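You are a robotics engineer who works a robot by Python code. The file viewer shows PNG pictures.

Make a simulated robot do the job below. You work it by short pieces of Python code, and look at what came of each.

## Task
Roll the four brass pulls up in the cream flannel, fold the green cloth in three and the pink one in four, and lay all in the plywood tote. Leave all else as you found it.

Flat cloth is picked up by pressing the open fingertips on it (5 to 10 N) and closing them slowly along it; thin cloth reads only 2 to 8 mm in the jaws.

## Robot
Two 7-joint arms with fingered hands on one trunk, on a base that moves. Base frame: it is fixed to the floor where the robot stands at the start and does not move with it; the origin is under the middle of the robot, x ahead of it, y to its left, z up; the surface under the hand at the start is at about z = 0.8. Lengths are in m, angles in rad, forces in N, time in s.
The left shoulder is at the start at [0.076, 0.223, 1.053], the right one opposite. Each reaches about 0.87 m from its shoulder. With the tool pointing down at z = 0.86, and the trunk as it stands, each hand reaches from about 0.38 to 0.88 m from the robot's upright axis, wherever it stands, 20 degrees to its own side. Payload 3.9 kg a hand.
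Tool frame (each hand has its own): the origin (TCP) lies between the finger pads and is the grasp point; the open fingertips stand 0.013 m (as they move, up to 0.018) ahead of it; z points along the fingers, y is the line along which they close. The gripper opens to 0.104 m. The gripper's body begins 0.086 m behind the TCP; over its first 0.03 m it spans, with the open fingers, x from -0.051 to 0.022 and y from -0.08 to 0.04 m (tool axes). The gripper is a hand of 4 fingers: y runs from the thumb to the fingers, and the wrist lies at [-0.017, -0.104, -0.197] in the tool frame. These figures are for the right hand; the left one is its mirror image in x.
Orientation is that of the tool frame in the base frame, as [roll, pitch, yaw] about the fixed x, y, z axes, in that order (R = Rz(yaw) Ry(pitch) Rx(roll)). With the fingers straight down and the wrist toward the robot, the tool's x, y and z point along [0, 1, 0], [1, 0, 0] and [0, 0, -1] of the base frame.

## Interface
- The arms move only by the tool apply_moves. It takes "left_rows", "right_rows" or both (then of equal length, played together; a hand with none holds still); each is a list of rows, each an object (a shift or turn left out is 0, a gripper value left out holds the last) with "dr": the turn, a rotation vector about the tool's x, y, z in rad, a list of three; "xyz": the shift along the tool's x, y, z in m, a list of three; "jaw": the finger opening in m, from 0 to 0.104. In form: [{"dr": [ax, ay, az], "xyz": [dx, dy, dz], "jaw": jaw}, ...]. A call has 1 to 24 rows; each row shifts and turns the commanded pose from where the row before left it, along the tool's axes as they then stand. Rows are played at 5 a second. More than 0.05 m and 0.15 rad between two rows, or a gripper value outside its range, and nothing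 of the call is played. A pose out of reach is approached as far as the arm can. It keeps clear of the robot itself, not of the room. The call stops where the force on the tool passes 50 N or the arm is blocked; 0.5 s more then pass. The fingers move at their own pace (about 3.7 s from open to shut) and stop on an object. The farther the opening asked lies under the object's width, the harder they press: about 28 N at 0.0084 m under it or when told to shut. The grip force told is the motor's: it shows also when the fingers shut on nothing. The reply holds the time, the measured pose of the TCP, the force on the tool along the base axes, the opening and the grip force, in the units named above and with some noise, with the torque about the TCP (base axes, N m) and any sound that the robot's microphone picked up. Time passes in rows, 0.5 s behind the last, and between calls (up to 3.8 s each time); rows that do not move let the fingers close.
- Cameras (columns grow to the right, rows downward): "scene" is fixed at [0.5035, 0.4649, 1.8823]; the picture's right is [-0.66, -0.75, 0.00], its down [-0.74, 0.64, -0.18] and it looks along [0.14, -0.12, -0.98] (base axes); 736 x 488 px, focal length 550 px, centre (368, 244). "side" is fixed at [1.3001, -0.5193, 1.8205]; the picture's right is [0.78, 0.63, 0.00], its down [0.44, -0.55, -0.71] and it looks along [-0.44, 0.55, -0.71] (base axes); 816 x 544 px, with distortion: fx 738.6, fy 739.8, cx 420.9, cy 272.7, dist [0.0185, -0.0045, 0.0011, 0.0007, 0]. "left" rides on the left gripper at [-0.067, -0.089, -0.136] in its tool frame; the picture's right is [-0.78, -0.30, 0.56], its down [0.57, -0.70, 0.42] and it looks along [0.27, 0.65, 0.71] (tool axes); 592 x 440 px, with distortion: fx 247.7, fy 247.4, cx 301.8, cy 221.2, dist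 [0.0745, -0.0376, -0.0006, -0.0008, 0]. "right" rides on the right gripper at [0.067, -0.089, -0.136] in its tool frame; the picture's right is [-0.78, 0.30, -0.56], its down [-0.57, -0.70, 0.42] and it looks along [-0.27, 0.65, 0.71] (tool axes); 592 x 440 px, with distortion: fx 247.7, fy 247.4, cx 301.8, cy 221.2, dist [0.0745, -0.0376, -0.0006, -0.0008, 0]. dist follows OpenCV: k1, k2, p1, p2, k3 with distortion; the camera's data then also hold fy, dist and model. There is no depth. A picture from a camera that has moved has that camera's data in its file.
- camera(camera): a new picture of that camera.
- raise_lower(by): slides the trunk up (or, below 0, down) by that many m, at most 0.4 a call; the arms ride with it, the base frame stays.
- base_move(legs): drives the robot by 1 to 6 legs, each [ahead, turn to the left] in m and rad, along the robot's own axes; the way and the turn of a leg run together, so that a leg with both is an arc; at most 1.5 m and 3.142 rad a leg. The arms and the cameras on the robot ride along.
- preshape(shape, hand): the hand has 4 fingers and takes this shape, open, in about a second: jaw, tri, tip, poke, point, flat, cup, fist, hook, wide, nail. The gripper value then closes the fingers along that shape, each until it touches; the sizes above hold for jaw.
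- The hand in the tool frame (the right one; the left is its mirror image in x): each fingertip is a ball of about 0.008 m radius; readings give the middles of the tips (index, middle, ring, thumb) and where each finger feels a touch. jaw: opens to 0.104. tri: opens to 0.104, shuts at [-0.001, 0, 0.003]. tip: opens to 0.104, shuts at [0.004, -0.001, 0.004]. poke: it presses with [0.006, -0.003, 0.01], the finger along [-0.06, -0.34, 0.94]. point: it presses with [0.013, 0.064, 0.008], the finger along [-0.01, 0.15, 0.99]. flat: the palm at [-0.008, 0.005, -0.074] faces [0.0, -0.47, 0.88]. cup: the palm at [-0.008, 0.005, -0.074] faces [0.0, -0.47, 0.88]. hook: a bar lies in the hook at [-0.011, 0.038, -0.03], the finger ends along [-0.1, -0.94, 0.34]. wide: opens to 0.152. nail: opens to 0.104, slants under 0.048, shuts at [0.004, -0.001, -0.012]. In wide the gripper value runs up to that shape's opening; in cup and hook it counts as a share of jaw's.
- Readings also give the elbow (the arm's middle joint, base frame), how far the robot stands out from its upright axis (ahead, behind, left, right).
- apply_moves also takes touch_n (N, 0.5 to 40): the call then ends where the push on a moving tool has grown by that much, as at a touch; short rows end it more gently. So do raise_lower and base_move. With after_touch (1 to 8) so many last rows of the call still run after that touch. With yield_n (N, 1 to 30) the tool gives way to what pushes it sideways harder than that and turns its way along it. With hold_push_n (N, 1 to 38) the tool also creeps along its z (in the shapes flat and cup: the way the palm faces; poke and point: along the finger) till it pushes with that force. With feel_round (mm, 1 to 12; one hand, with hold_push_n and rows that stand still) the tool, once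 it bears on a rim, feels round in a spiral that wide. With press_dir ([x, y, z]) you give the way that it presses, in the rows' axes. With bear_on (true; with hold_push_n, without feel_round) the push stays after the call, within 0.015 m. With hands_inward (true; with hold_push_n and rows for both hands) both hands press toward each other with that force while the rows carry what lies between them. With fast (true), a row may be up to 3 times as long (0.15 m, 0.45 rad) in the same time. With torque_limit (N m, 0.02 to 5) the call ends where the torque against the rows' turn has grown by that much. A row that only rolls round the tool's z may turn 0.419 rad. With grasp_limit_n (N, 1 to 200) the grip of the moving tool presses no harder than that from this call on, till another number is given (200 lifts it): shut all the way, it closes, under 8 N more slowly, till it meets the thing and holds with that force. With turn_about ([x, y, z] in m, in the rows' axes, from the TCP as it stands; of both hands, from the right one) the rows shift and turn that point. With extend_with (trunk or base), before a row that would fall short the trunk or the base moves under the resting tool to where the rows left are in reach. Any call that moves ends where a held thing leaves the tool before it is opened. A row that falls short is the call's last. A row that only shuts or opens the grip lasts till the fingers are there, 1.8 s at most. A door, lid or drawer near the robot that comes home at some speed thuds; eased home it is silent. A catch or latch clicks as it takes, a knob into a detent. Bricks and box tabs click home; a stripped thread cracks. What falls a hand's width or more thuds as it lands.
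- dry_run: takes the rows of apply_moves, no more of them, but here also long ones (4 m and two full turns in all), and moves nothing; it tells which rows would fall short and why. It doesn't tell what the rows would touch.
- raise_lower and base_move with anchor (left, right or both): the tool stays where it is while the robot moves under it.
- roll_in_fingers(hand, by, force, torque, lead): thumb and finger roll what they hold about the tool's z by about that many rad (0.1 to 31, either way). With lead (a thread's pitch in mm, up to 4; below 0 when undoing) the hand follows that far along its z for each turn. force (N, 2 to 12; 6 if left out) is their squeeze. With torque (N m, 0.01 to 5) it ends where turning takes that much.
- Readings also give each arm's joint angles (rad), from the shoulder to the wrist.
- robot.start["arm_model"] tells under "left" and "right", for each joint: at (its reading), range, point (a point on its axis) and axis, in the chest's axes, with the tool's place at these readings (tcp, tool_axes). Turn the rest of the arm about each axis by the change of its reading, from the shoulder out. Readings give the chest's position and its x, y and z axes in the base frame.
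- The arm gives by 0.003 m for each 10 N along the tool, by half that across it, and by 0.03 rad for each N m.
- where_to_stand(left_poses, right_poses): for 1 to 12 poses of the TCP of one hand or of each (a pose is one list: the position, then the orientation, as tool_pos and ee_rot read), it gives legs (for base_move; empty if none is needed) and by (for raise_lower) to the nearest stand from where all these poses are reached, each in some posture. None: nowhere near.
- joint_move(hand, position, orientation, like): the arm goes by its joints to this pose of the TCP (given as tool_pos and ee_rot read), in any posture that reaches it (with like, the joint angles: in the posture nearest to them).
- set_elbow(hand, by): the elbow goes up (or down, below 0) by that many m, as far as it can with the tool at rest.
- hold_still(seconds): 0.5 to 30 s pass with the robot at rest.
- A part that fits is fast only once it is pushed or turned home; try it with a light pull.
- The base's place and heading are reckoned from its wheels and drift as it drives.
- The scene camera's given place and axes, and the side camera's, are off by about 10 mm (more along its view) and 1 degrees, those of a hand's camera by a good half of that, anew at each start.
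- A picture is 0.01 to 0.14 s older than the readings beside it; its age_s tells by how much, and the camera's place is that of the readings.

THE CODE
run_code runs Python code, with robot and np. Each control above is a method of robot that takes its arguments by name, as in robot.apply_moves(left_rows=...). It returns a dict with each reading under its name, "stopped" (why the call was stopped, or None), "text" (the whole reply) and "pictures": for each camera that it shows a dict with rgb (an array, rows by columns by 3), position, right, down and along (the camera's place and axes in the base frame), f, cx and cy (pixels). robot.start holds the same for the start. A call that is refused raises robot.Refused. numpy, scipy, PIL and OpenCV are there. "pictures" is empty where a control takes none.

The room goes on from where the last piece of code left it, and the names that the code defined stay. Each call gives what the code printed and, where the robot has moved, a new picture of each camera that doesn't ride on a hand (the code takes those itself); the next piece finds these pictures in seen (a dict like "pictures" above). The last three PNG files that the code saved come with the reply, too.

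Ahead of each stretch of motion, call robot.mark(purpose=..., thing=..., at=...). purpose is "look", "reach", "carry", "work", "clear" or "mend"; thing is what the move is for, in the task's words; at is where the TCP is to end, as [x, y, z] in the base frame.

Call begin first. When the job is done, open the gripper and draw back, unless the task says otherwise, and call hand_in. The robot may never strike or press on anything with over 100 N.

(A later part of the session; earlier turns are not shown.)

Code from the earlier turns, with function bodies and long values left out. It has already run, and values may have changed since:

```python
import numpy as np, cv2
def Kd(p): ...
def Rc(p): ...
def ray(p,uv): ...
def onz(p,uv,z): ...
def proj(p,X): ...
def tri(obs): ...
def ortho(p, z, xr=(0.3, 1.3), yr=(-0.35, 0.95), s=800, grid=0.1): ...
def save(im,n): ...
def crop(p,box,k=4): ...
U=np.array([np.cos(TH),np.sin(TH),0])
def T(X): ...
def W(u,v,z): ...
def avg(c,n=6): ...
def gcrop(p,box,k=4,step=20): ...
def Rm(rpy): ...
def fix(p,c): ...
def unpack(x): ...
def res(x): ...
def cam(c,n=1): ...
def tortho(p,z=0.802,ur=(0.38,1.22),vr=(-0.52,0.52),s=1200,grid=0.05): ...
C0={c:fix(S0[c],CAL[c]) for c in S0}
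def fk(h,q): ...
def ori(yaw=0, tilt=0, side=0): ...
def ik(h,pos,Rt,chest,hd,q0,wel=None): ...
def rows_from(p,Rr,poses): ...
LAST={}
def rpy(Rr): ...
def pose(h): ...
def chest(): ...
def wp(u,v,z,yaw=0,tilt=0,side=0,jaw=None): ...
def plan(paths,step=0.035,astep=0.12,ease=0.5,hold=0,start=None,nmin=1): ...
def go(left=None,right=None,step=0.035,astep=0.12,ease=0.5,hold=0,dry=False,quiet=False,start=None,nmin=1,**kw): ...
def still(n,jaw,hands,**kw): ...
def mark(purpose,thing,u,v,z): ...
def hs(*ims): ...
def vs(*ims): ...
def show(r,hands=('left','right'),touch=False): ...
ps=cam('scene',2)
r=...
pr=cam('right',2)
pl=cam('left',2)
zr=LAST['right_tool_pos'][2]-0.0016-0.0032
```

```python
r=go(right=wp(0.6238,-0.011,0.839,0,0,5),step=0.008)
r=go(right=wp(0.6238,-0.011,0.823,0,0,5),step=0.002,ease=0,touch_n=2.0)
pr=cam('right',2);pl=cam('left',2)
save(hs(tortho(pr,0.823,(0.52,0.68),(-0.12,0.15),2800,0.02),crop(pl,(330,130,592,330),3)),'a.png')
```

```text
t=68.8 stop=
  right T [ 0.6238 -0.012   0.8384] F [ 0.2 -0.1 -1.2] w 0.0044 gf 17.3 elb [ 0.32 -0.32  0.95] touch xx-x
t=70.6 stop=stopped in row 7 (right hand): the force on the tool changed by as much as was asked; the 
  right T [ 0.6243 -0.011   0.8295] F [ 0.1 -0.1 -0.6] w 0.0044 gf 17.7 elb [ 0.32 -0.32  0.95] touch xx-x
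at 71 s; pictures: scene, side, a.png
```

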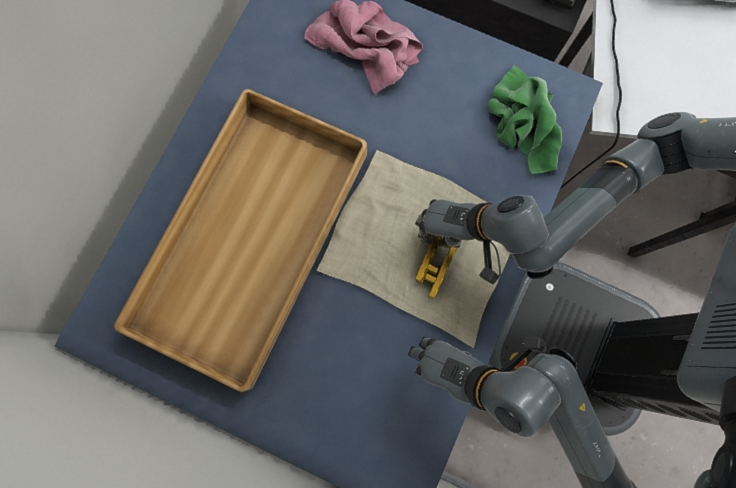

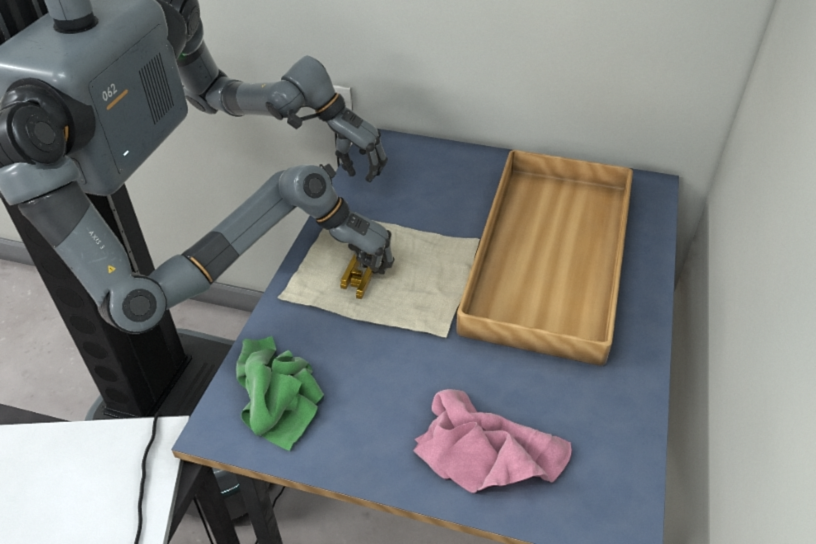

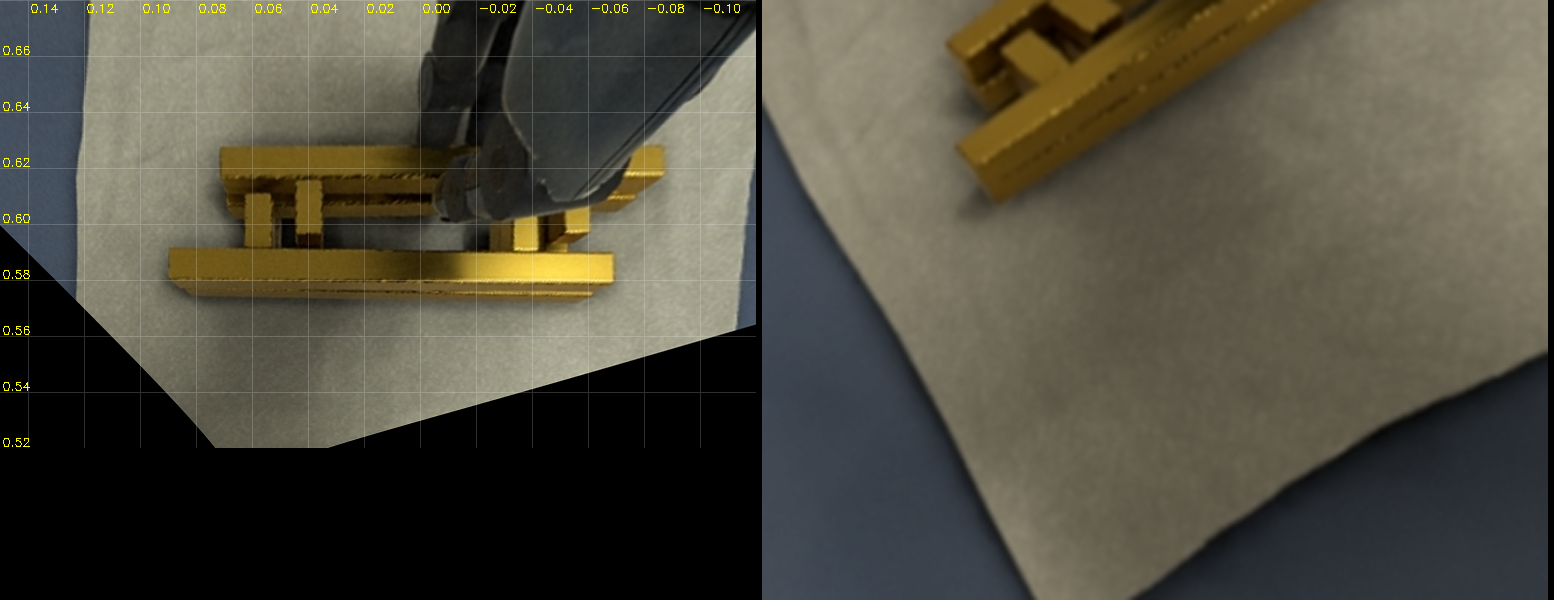

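```python
r=go(right=wp(0.6213,-0.011,0.8295,0.5,0,5),step=0.002,ease=0,quiet=True)
mark('clear','brass pull',0.62,-0.011,0.86)
r=still(2,0.014,('right',))
mark('reach','cream flannel',0.505,-0.108,0.815)
r=go(right=[wp(0.6213,-0.011,0.856,0.5,0,5),wp(0.57,-0.06,0.872,0,0,2,jaw=0.036),wp(0.512,-0.108,0.84,0,-1.5)],
     left=[wp(0.528,0.185,0.878,0,jaw=0.036),wp(0.52,0.155,0.865,0),wp(0.512,0.122,0.838,0,-1.5)],step=[0.012,0.03,0.025])
pr=cam('right',2);pl=cam('left',2);ps=cam('scene',2)
save(vs(hs(tortho(pl,0.802,(0.43,0.66),(-0.16,0.2),2200,0.02),tortho(pr,0.802,(0.43,0.66),(-0.16,0.2),2200,0.02)),hs(tortho(ps,0.802,(0.43,0.66),(-0.16,0.2),2200,0.02),tortho(C0['side'],0.802,(0.43,0.66),(-0.16,0.2),2200,0.02))),'a.png')
```

```text
t=72.8 stop=
  right T [ 0.6203 -0.0111  0.8295] F [ 0.3 -0.2 -0.1] w 0.0144 gf 0.1 elb [ 0.32 -0.32  0.95] touch None
t=75.3 stop=
  left T [0.512  0.1219 0.8381] F [0.2 0.1 0.1] w 0.0329 gf 0.0 elb [0.12 0.29 0.93] touch None
  right T [ 0.5126 -0.1086  0.839 ] F [-0.  -0.1  0.1] w 0.0344 gf 0.0 elb [ 0.23 -0.4   0.94] touch None
at 75 s; pictures: scene, side, a.png
```

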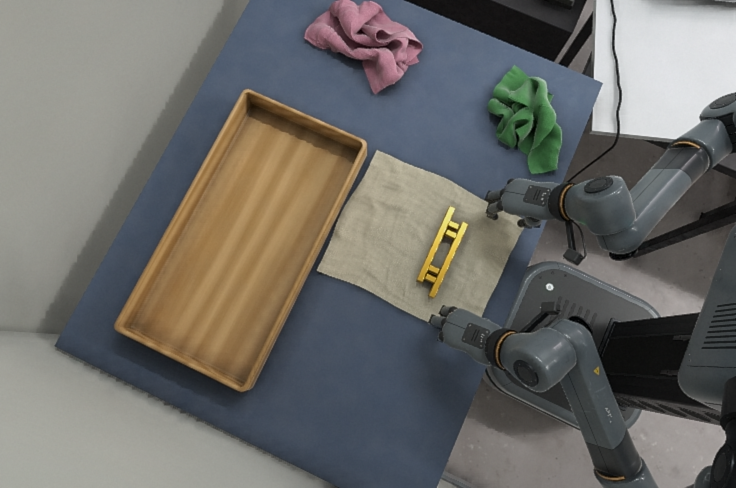

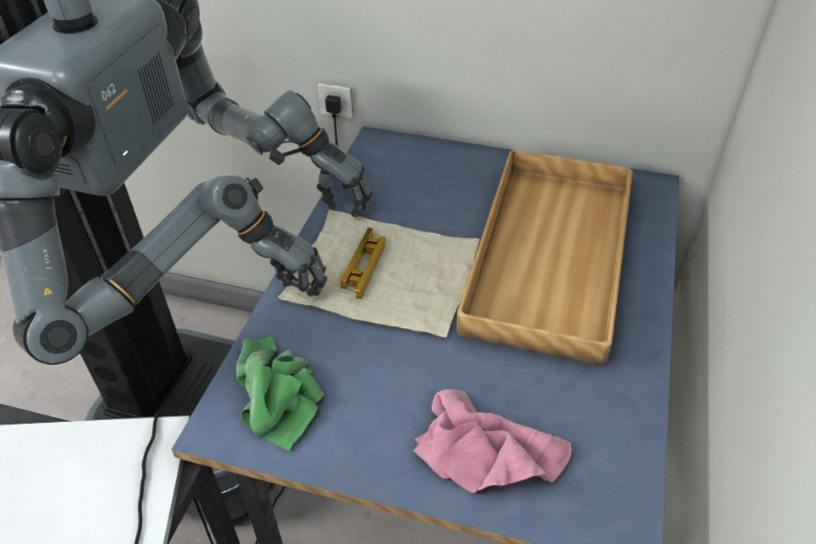

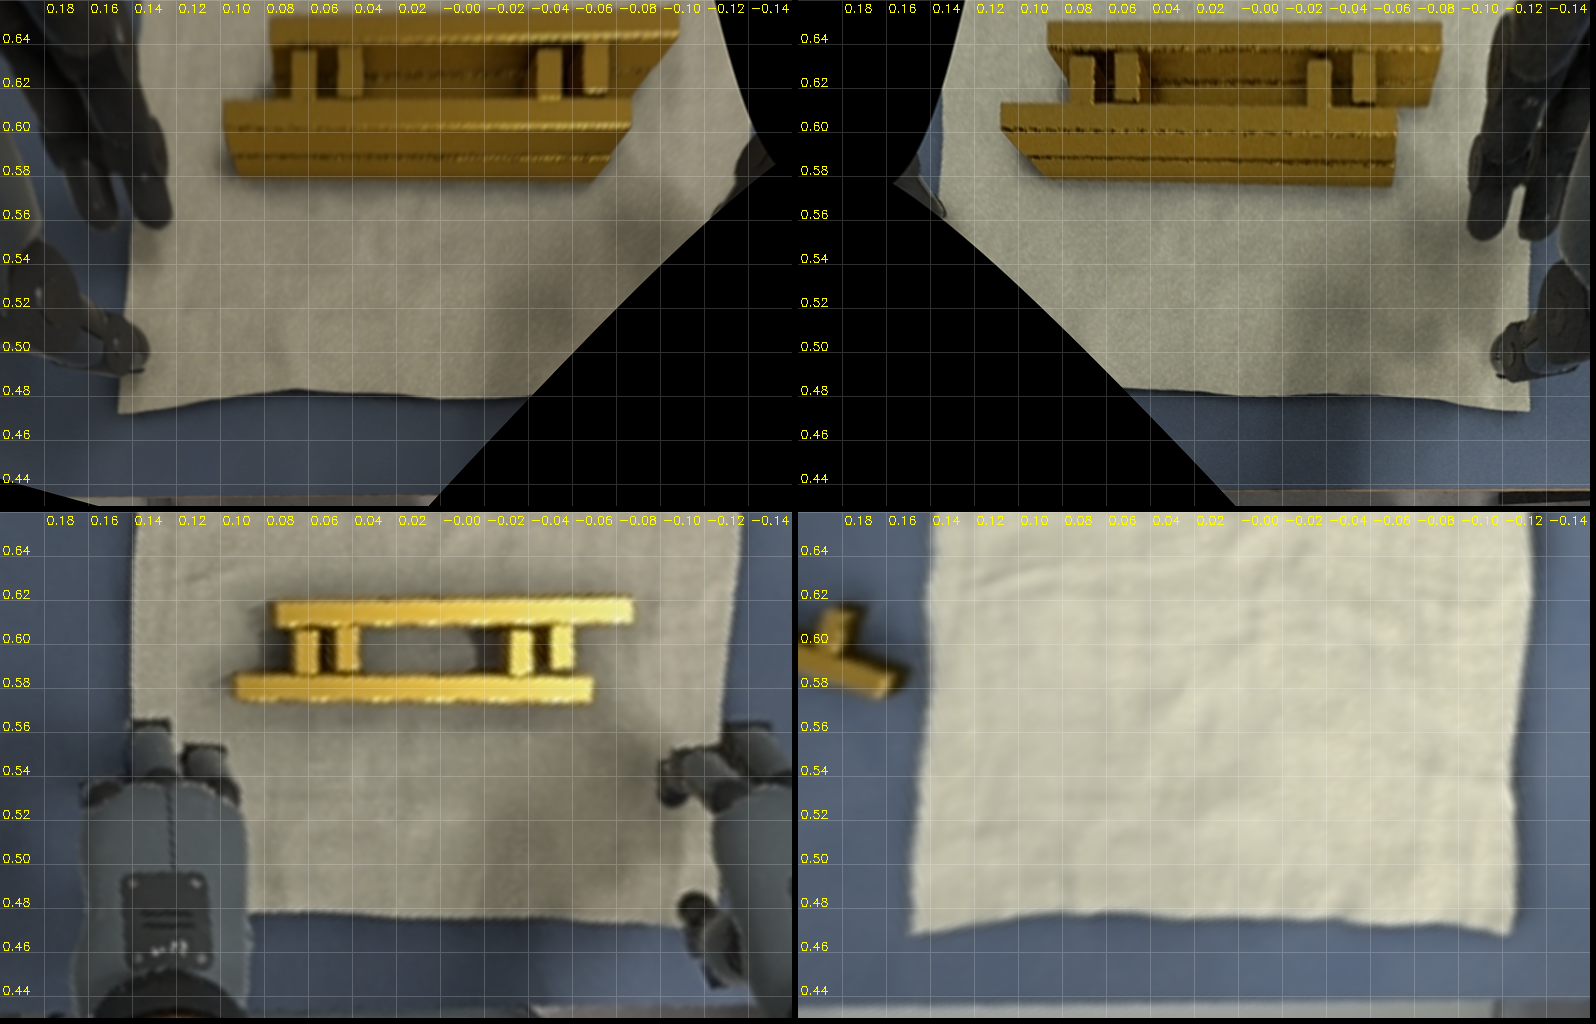

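```python
r=go(left=wp(0.510,0.122,0.8145,0,-1.5),right=wp(0.510,-0.109,0.818,0,-1.5),step=0.01)
def pinch(hands,w0=0.036,push=7,pre=4,shift=None,lim=25):
    js=list(np.arange(w0-0.004,0.0135,-0.004))+[0.0]
    rows={}
    for h in hands:
        rr=[{'xyz':[0,0,0]} for i in range(pre)]
        sh=(shift or {}).get(h,0); prev=w0
        for j in js:
            d={'jaw':float(j)}
            if sh and j>0: d['xyz']=[0,float(sh*(prev-j)/(w0-js[-2])),0]
            rr.append(d); prev=j
        rr+=[{'jaw':0.0}]; rows[h+'_rows']=rr
    r=robot.apply_moves(**rows,hold_push_n=push,grasp_limit_n=lim)
    return show(r,hands,touch=True)
mark('work','cream flannel',0.51,0.122,0.812)
r=pinch(('left','right'))
def hands_pic(n=2,k=2.6):
    global pl,pr
    pl=cam('left',n);pr=cam('right',n)
    return hs(crop(pl,(170,140,480,400),k),crop(pr,(112,140,422,400),k))
save(hands_pic(),'a.png')
```

```text
t=76.4 stop=
  left T [0.5102 0.1224 0.8146] F [ 0.2 -0.2  0.1] w 0.0329 gf 0.0 elb [0.11 0.29 0.93] touch None
  right T [ 0.5104 -0.1085  0.8179] F [ 0.1 -0.   0.1] w 0.0344 gf 0.1 elb [ 0.22 -0.4   0.94] touch None
t=78.8 stop=stopped in row 8 (right hand): the held thing left the tool; the commanded pose is now the
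  left T [0.51   0.1217 0.8122] F [ 1.1 -0.1  5.1] w 0.0122 gf 12.9 elb [0.11 0.29 0.93] touch None
  right T [ 0.5108 -0.1074  0.8159] F [ 0.8 -0.2  4.8] w 0.0178 gf 0.0 elb [ 0.22 -0.41  0.94] touch [[0.0129, 0.0181, 0.0129], None, None, None]
at 79 s; pictures: scene, side, a.png
```

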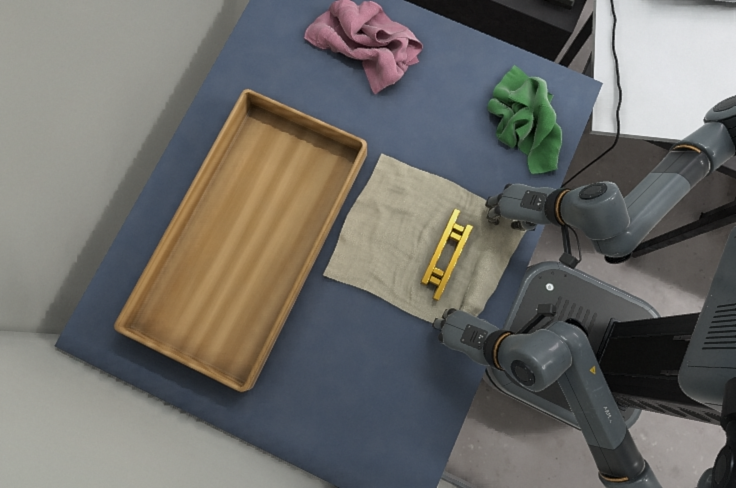

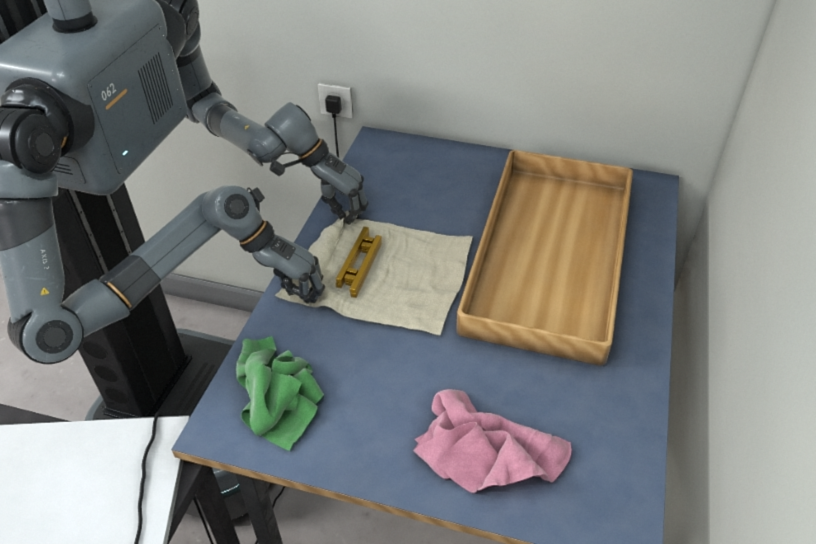

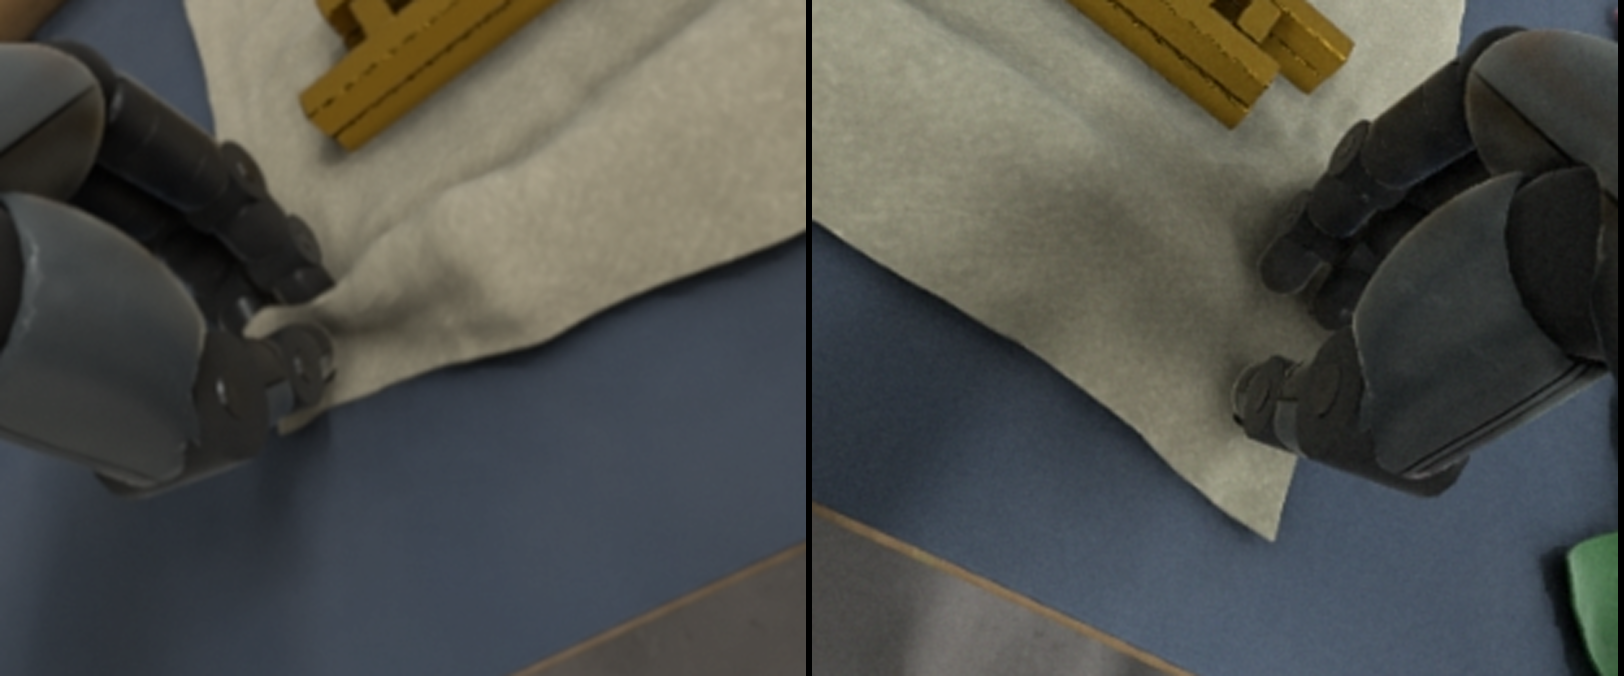

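```python
print(r['text'])
ps=cam('scene',2)
save(vs(hs(tortho(pl,0.802,(0.43,0.66),(-0.16,0.2),2200,0.02),tortho(pr,0.802,(0.43,0.66),(-0.16,0.2),2200,0.02))),'a.png')
```

```text
time: 78.8
left_tool_pos: [0.4235, 0.3091, 0.8122]
left_ee_rot: [-3.122, 0.0, 1.967]
left_wrist_force: [1.1, -0.1, 1.9]
left_mean force: [1.08, 0.32, 5.07]
left_wrist_torque: [0.0, -0.01, 0.0]
left_grip_width: 0.0122
left_finger_force: 12.9
left_shape: tri
left_fingertips: [[-0.0074, 0.0125, 0.0031], [0.0115, 0.0102, 0.0012], [0.0304, -0.0059, -0.0634], [-0.0011, -0.0022, -0.0006]]
left_joint angles: [-0.3, 0.461, -0.553, 2.328, -0.15, -1.318, 0.665]
left_elbow: [-0.013, 0.312, 0.9332]
right_tool_pos: [0.5127, 0.098, 0.8159]
right_ee_rot: [-3.126, -0.004, 1.967]
right_wrist_force: [-1.2, -0.3, 5.4]
right_mean force: [0.79, 0.13, 4.82]
right_wrist_torque: [0.03, -0.05, 0.0]
right_grip_width: 0.0178
right_finger_force: 0.0
right_shape: tri
right_fingertips: [[0.0083, 0.0183, 0.0039], [-0.0104, 0.017, 0.0043], [-0.0297, -0.0071, -0.0549], [0.0002, -0.0182, 0.003]]
right_touch: [[0.0129, 0.0181, 0.0129], -, -, -]
right_joint angles: [0.124, 0.586, -0.997, 2.231, -0.154, -1.494, 1.129]
right_elbow: [0.3591, -0.2889, 0.9421]
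left joints allow a turn about the tool's z of: [4.538, -0.698]
right joints allow a turn about the tool's z of: [0.873, -4.712]
trunk travel left (down, up): [-0.646, 0.294]
robot x, y, heading: [0.109, -0.0022, 0.382]
stands out: [0.47, 0.24, 0.41, 0.44]
chest position: [0.1091, -0.0008, 1.193]
chest axes: [[0.9284, 0.3716, 0.0006], [-0.3716, 0.9284, 0.0001], [-0.0006, -0.0003, 1.0]]
stopped in row 8 (right hand): the held thing left the tool; the commanded pose is now the measured one
at 79 s; pictures: a.png
```

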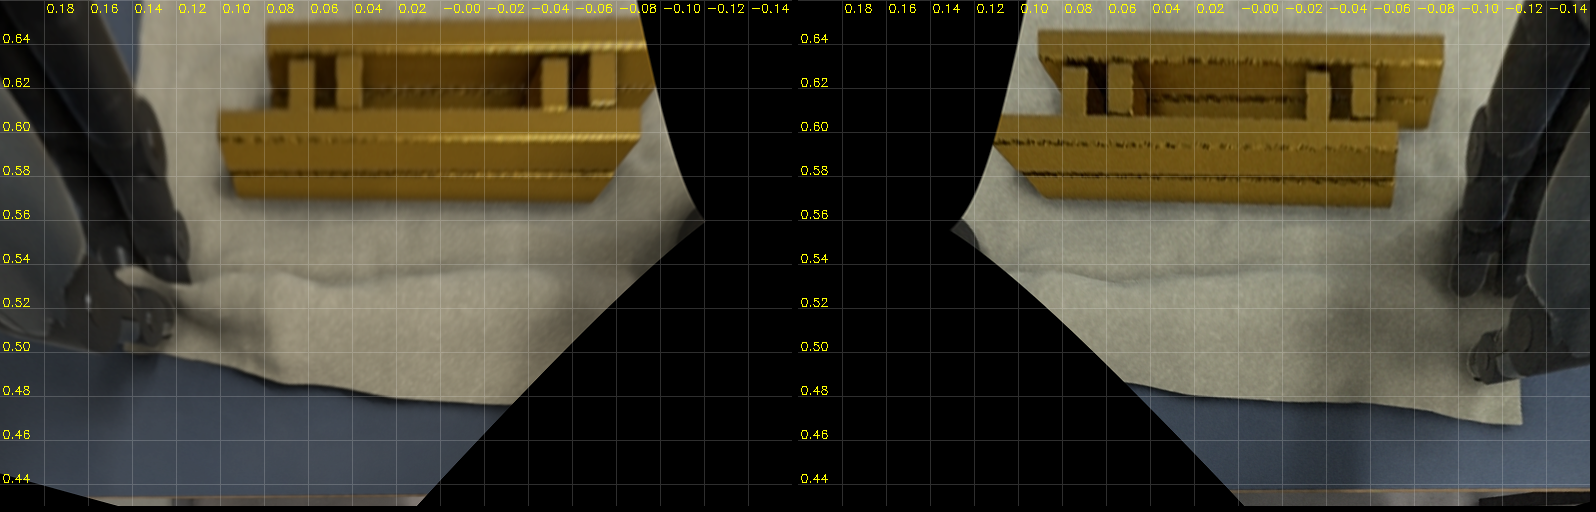

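```python
mark('mend','cream flannel',0.504,-0.108,0.815)
pL,RL=pose('left')
r=go(left=[(pL,RL,0.0),(pL,RL,0.0)],right=[wp(0.510,-0.108,0.823,0,0,jaw=0.036),wp(0.504,-0.108,0.820,0,1.5)],step=0.003,hold=2,grasp_limit_n=25)
print(r['left_fingertips'],r['right_fingertips'])
mark('work','cream flannel',0.504,-0.108,0.815)
r=pinch(('right',),pre=5)
print(r['right_fingertips'])
save(hands_pic(),'a.png')
```

```text
t=81.1 stop=
  left T [0.5105 0.1216 0.8131] F [ 0.3 -0.4  4.1] w 0.0033 gf 24.8 elb [0.11 0.29 0.93] touch None
  right T [ 0.5034 -0.1085  0.8171] F [ 0.1 -0.2 -0.2] w 0.0363 gf 0.0 elb [ 0.21 -0.41  0.94] touch None
[[-0.0076, 0.0112, 0.0042], [0.0118, 0.0058, 0.0021], [0.0305, -0.0046, -0.0639], [-0.0014, -0.0037, 0.0001]] [[0.0095, 0.0258, 0.0041], [-0.0114, 0.0261, 0.004], [-0.0297, -0.0071, -0.0549], [0.0003, -0.0271, 0.0032]]
t=85.7 stop=
  right T [ 0.5051 -0.1077  0.814 ] F [ 0.3 -0.3  6.5] w 0.0089 gf 24.6 elb [ 0.21 -0.41  0.94] touch None
[[0.0079, 0.012, 0.003], [-0.0113, 0.0094, 0.003], [-0.029, -0.0051, -0.0639], [0.0005, -0.0023, -0.0001]]
at 86 s; pictures: scene, side, a.png
```

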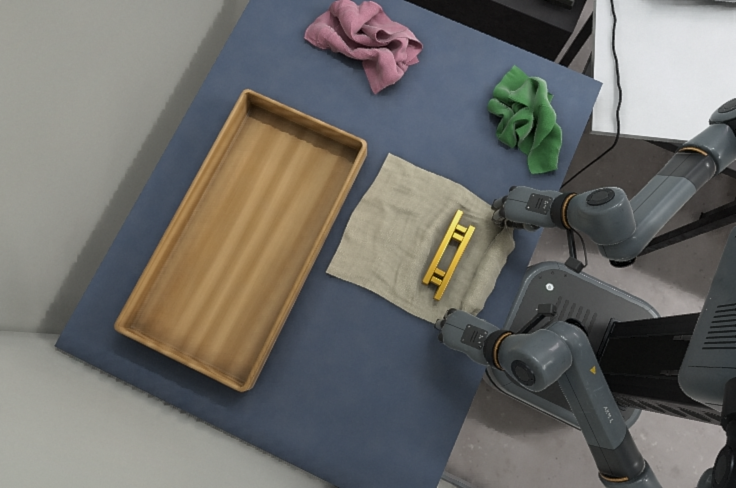

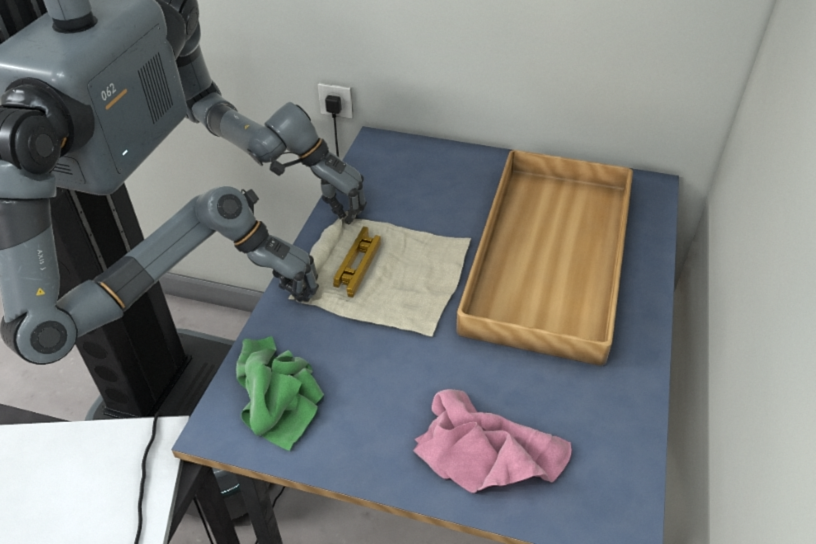

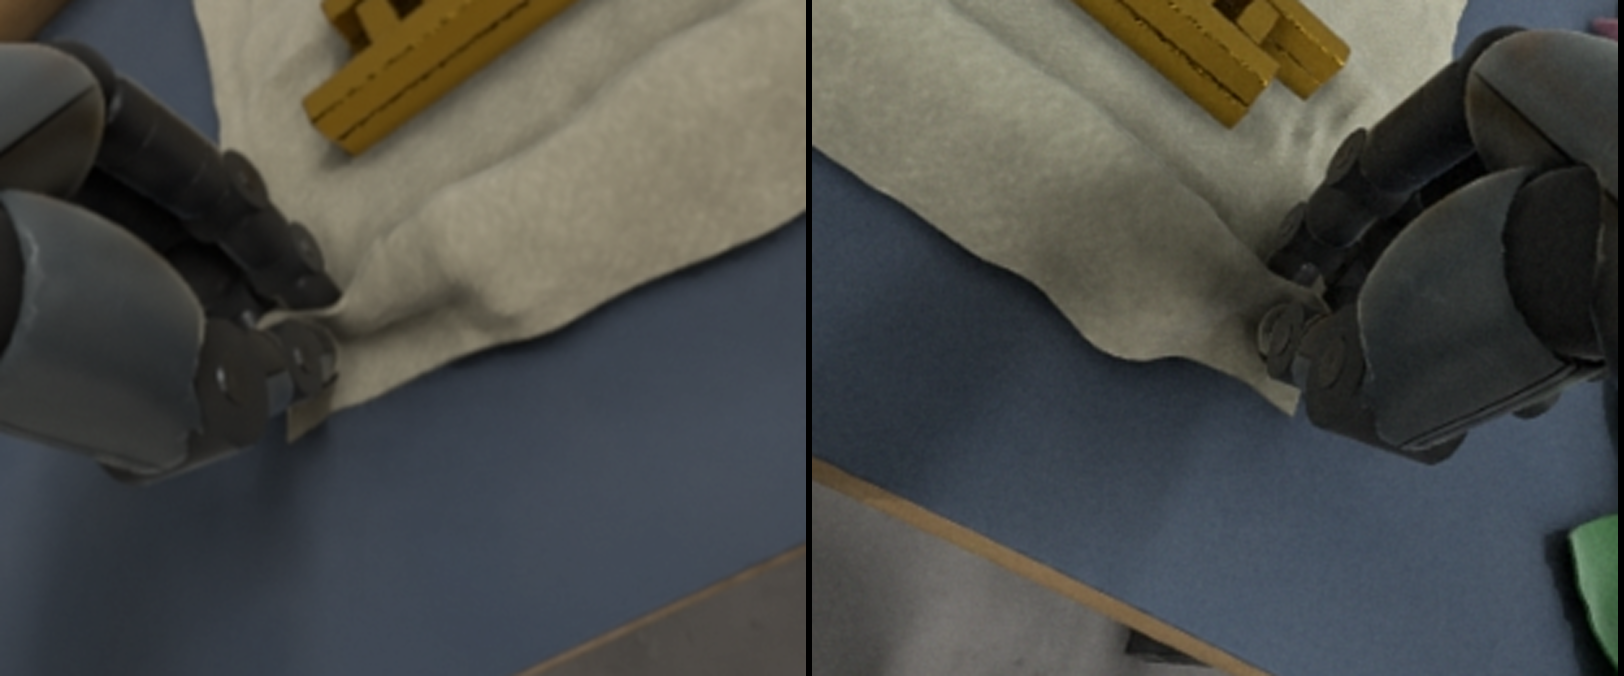

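```python
mark('work','cream flannel',0.586,0.123,0.838)
def both(u,z,vl,vr,tl=0,du=0,yl=0,yr=0,dz=0.003,jaw=None): return wp(u+du,vl,z,yl,tl,0,jaw),wp(u-du,vr,z+dz,yr,tl,0,jaw)
def go2(pts,**kw): return go(left=[p[0] for p in pts],right=[p[1] for p in pts],**kw)
r=go2([both(0.505,0.822,0.122,-0.109,0,0.002),both(0.484,0.828,0.123,-0.111,0,0.002),both(0.497,0.853,0.123,-0.113,-3,0.002),both(0.538,0.868,0.123,-0.114,-8,0.002)],step=0.01)
save(hands_pic(),'a.png')
ps=cam('scene',2); pd=cam('side',2)
save(hs(tortho(ps,0.81,(0.43,0.83),(-0.2,0.2),1600,0.02),crop(pd,(250,160,490,350),3.5)),'b.png')
```

```text
t=88.7 stop=
  left T [0.5409 0.1228 0.8658] F [ 0.4 -3.7 -0.6] w 0.0022 gf 25.0 elb [0.19 0.28 0.92] touch None
  right T [ 0.5357 -0.1135  0.8661] F [-0.4  2.7 -0.4] w 0.0041 gf 24.5 elb [ 0.26 -0.38  0.94] touch None
at 89 s; pictures: scene, side, a.png, b.png
```

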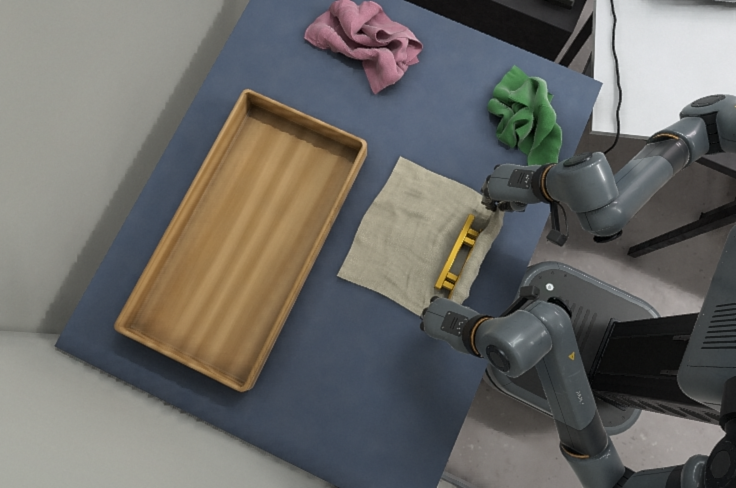

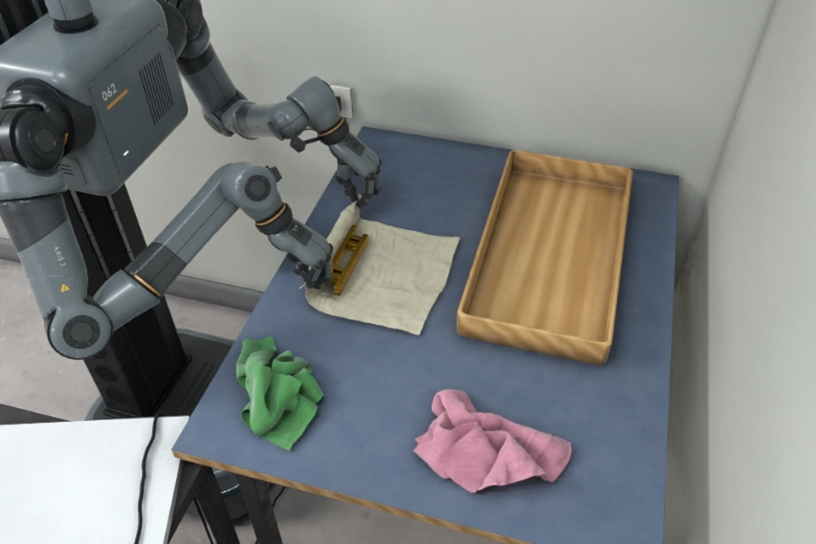

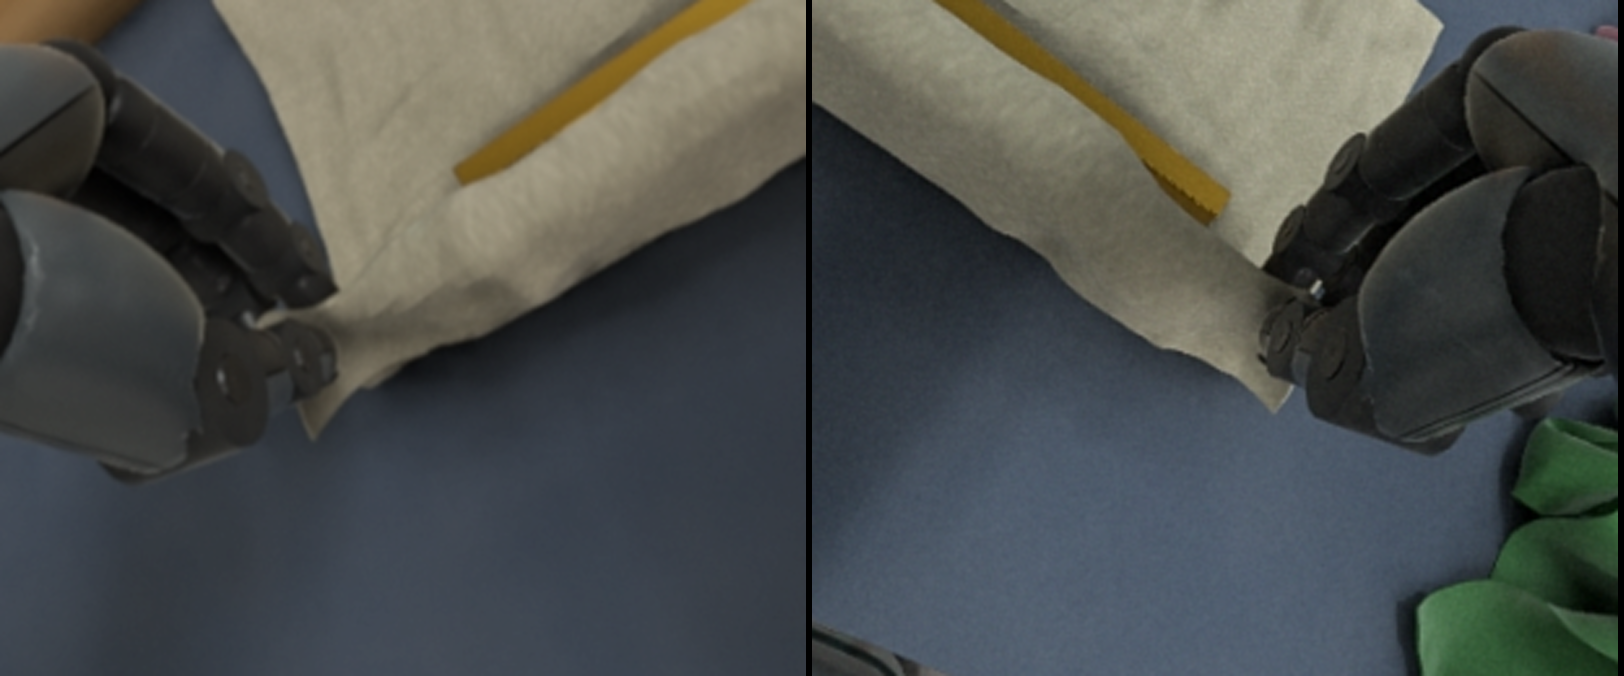

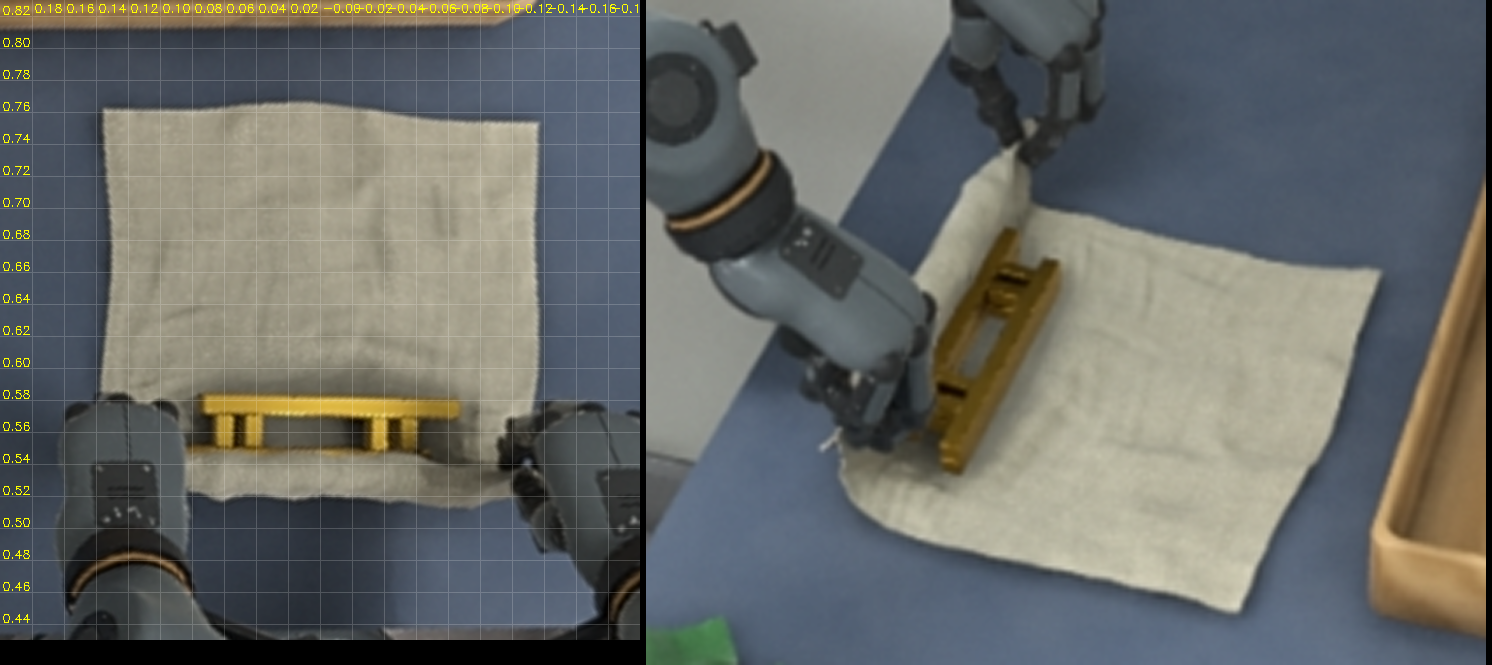

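```python
r=go2([both(0.570,0.858,0.122,-0.113,-18,0.002),both(0.590,0.836,0.121,-0.112,-28,0.002)],step=0.008)
def views(n=2,ur=(0.43,0.83),vr=(-0.2,0.2),box=(250,160,490,350),z=0.81):
    global ps,pd
    ps=cam('scene',n); pd=cam('side',n)
    return hs(tortho(ps,z,ur,vr,int(640/(ur[1]-ur[0])),0.02),crop(pd,box,640/(box[3]-box[1])))
def hands_full(n=2,k=1.5):
    global pl,pr
    pl=cam('left',n);pr=cam('right',n)
    return hs(crop(pl,(100,40,592,440),k+0.2),crop(pr,(0,40,492,440),k+0.2))
save(hands_full(),'a.png'); save(views(),'b.png')
```

```text
t=91.0 stop=
  left T [0.5915 0.1208 0.8355] F [ 1.6 -2.1  0.4] w 0.0022 gf 24.5 elb [0.28 0.25 0.93] touch None
  right T [ 0.5881 -0.1132  0.8392] F [0.2 1.2 0.1] w 0.0041 gf 24.5 elb [ 0.33 -0.34  0.96] touch None
at 91 s; pictures: scene, side, a.png, b.png
```

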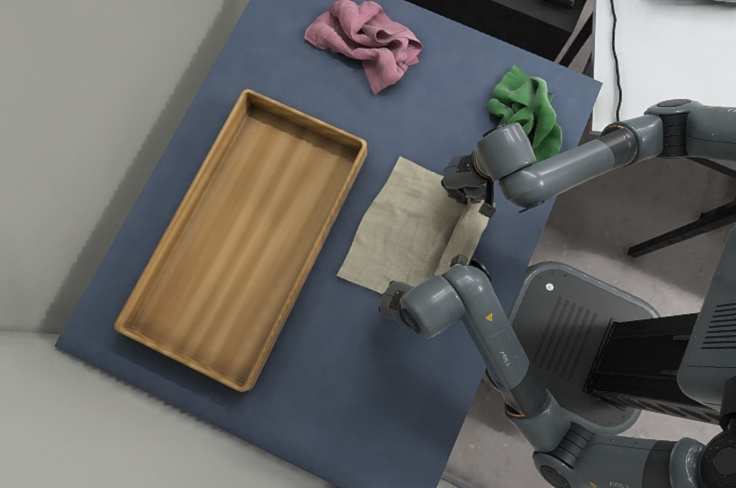

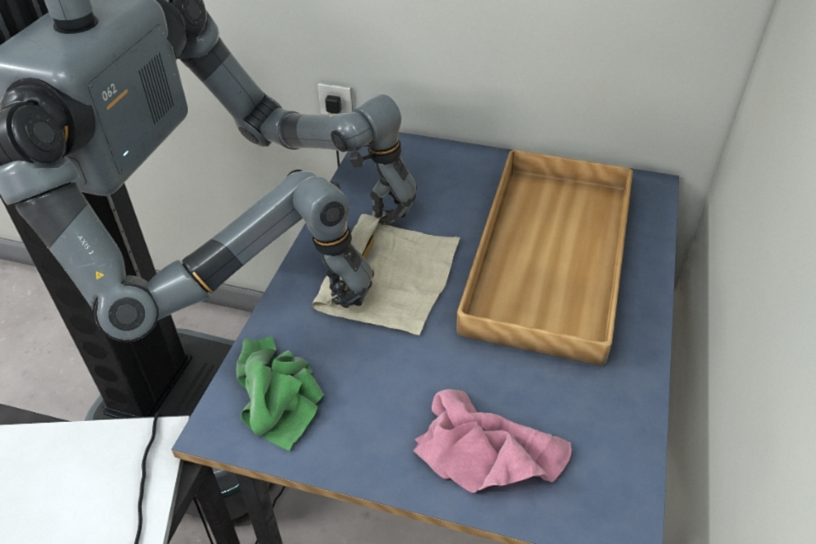

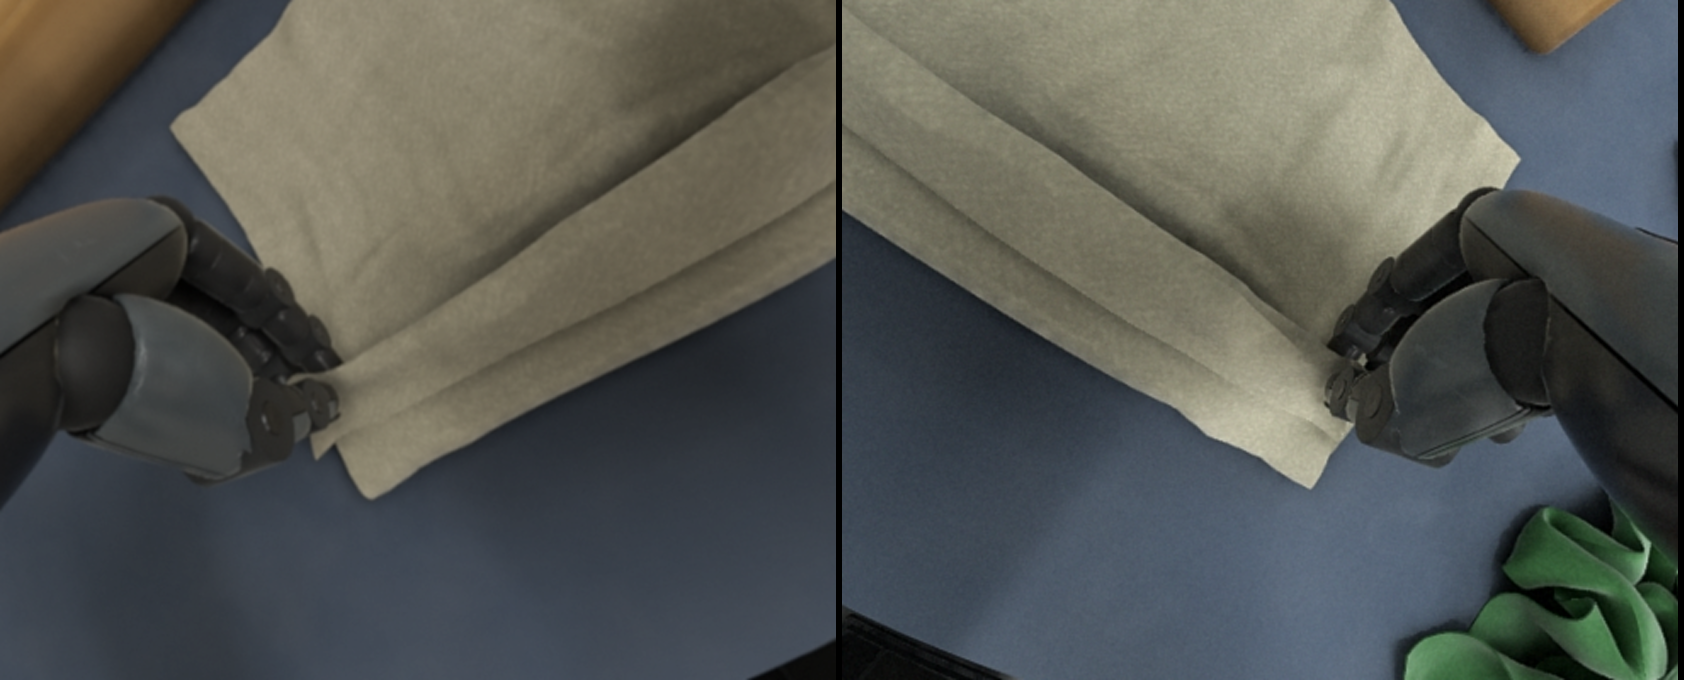

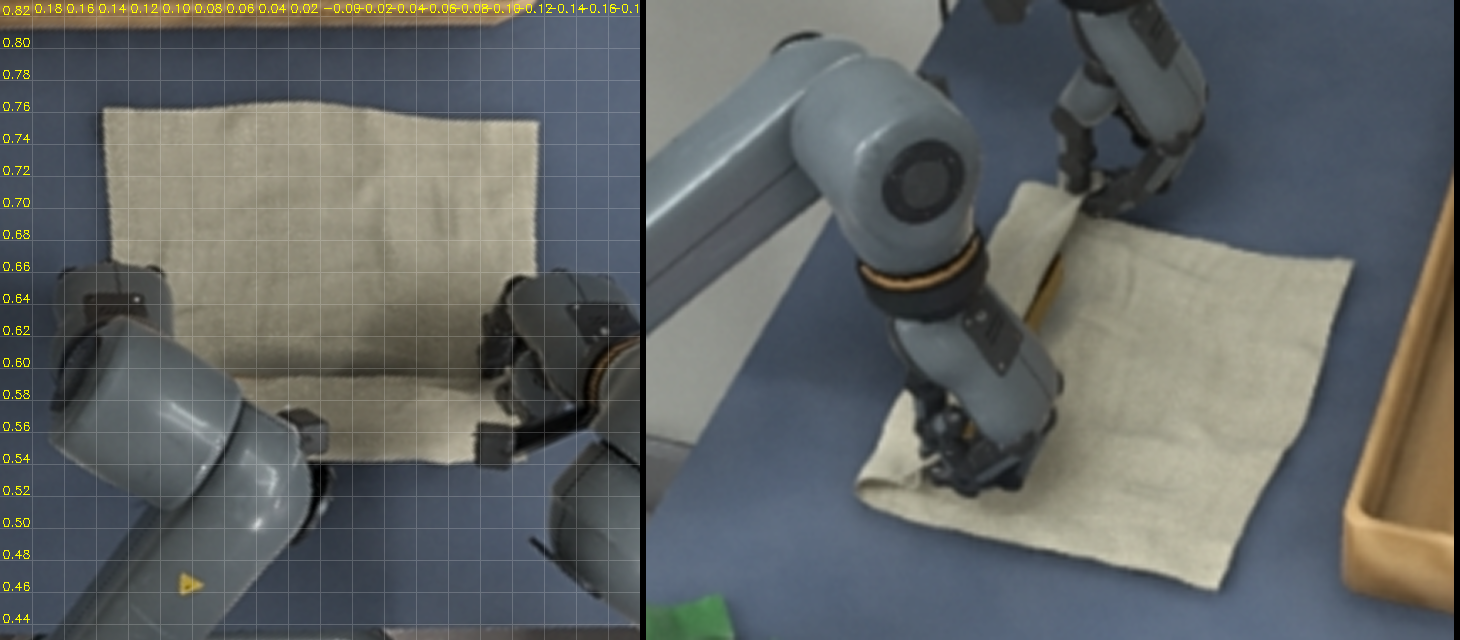

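```python
r=go2([both(0.599,0.824,0.120,-0.112,-30,0.002)],step=0.005)
mark('clear','cream flannel',0.6,0.12,0.83)
r=still(2,0.022,('left','right'))
save(hands_full(),'a.png'); save(views(),'b.png')
```

```text
t=92.2 stop=
  left T [0.601  0.1205 0.8245] F [ 1.7 -2.2  0.7] w 0.0022 gf 25.2 elb [0.3  0.24 0.94] touch None
  right T [ 0.5969 -0.1117  0.8273] F [0.2 0.9 0.5] w 0.0041 gf 24.7 elb [ 0.34 -0.33  0.96] touch None
t=93.3 stop=
  left T [0.6008 0.121  0.8242] F [ 1.9 -1.3  0.6] w 0.0218 gf 0.1 elb [0.3  0.25 0.94] touch None
  right T [ 0.5971 -0.1124  0.827 ] F [ 0.5 -0.   0.2] w 0.0233 gf 0.0 elb [ 0.33 -0.33  0.96] touch None
at 93 s; pictures: scene, side, a.png, b.png
```

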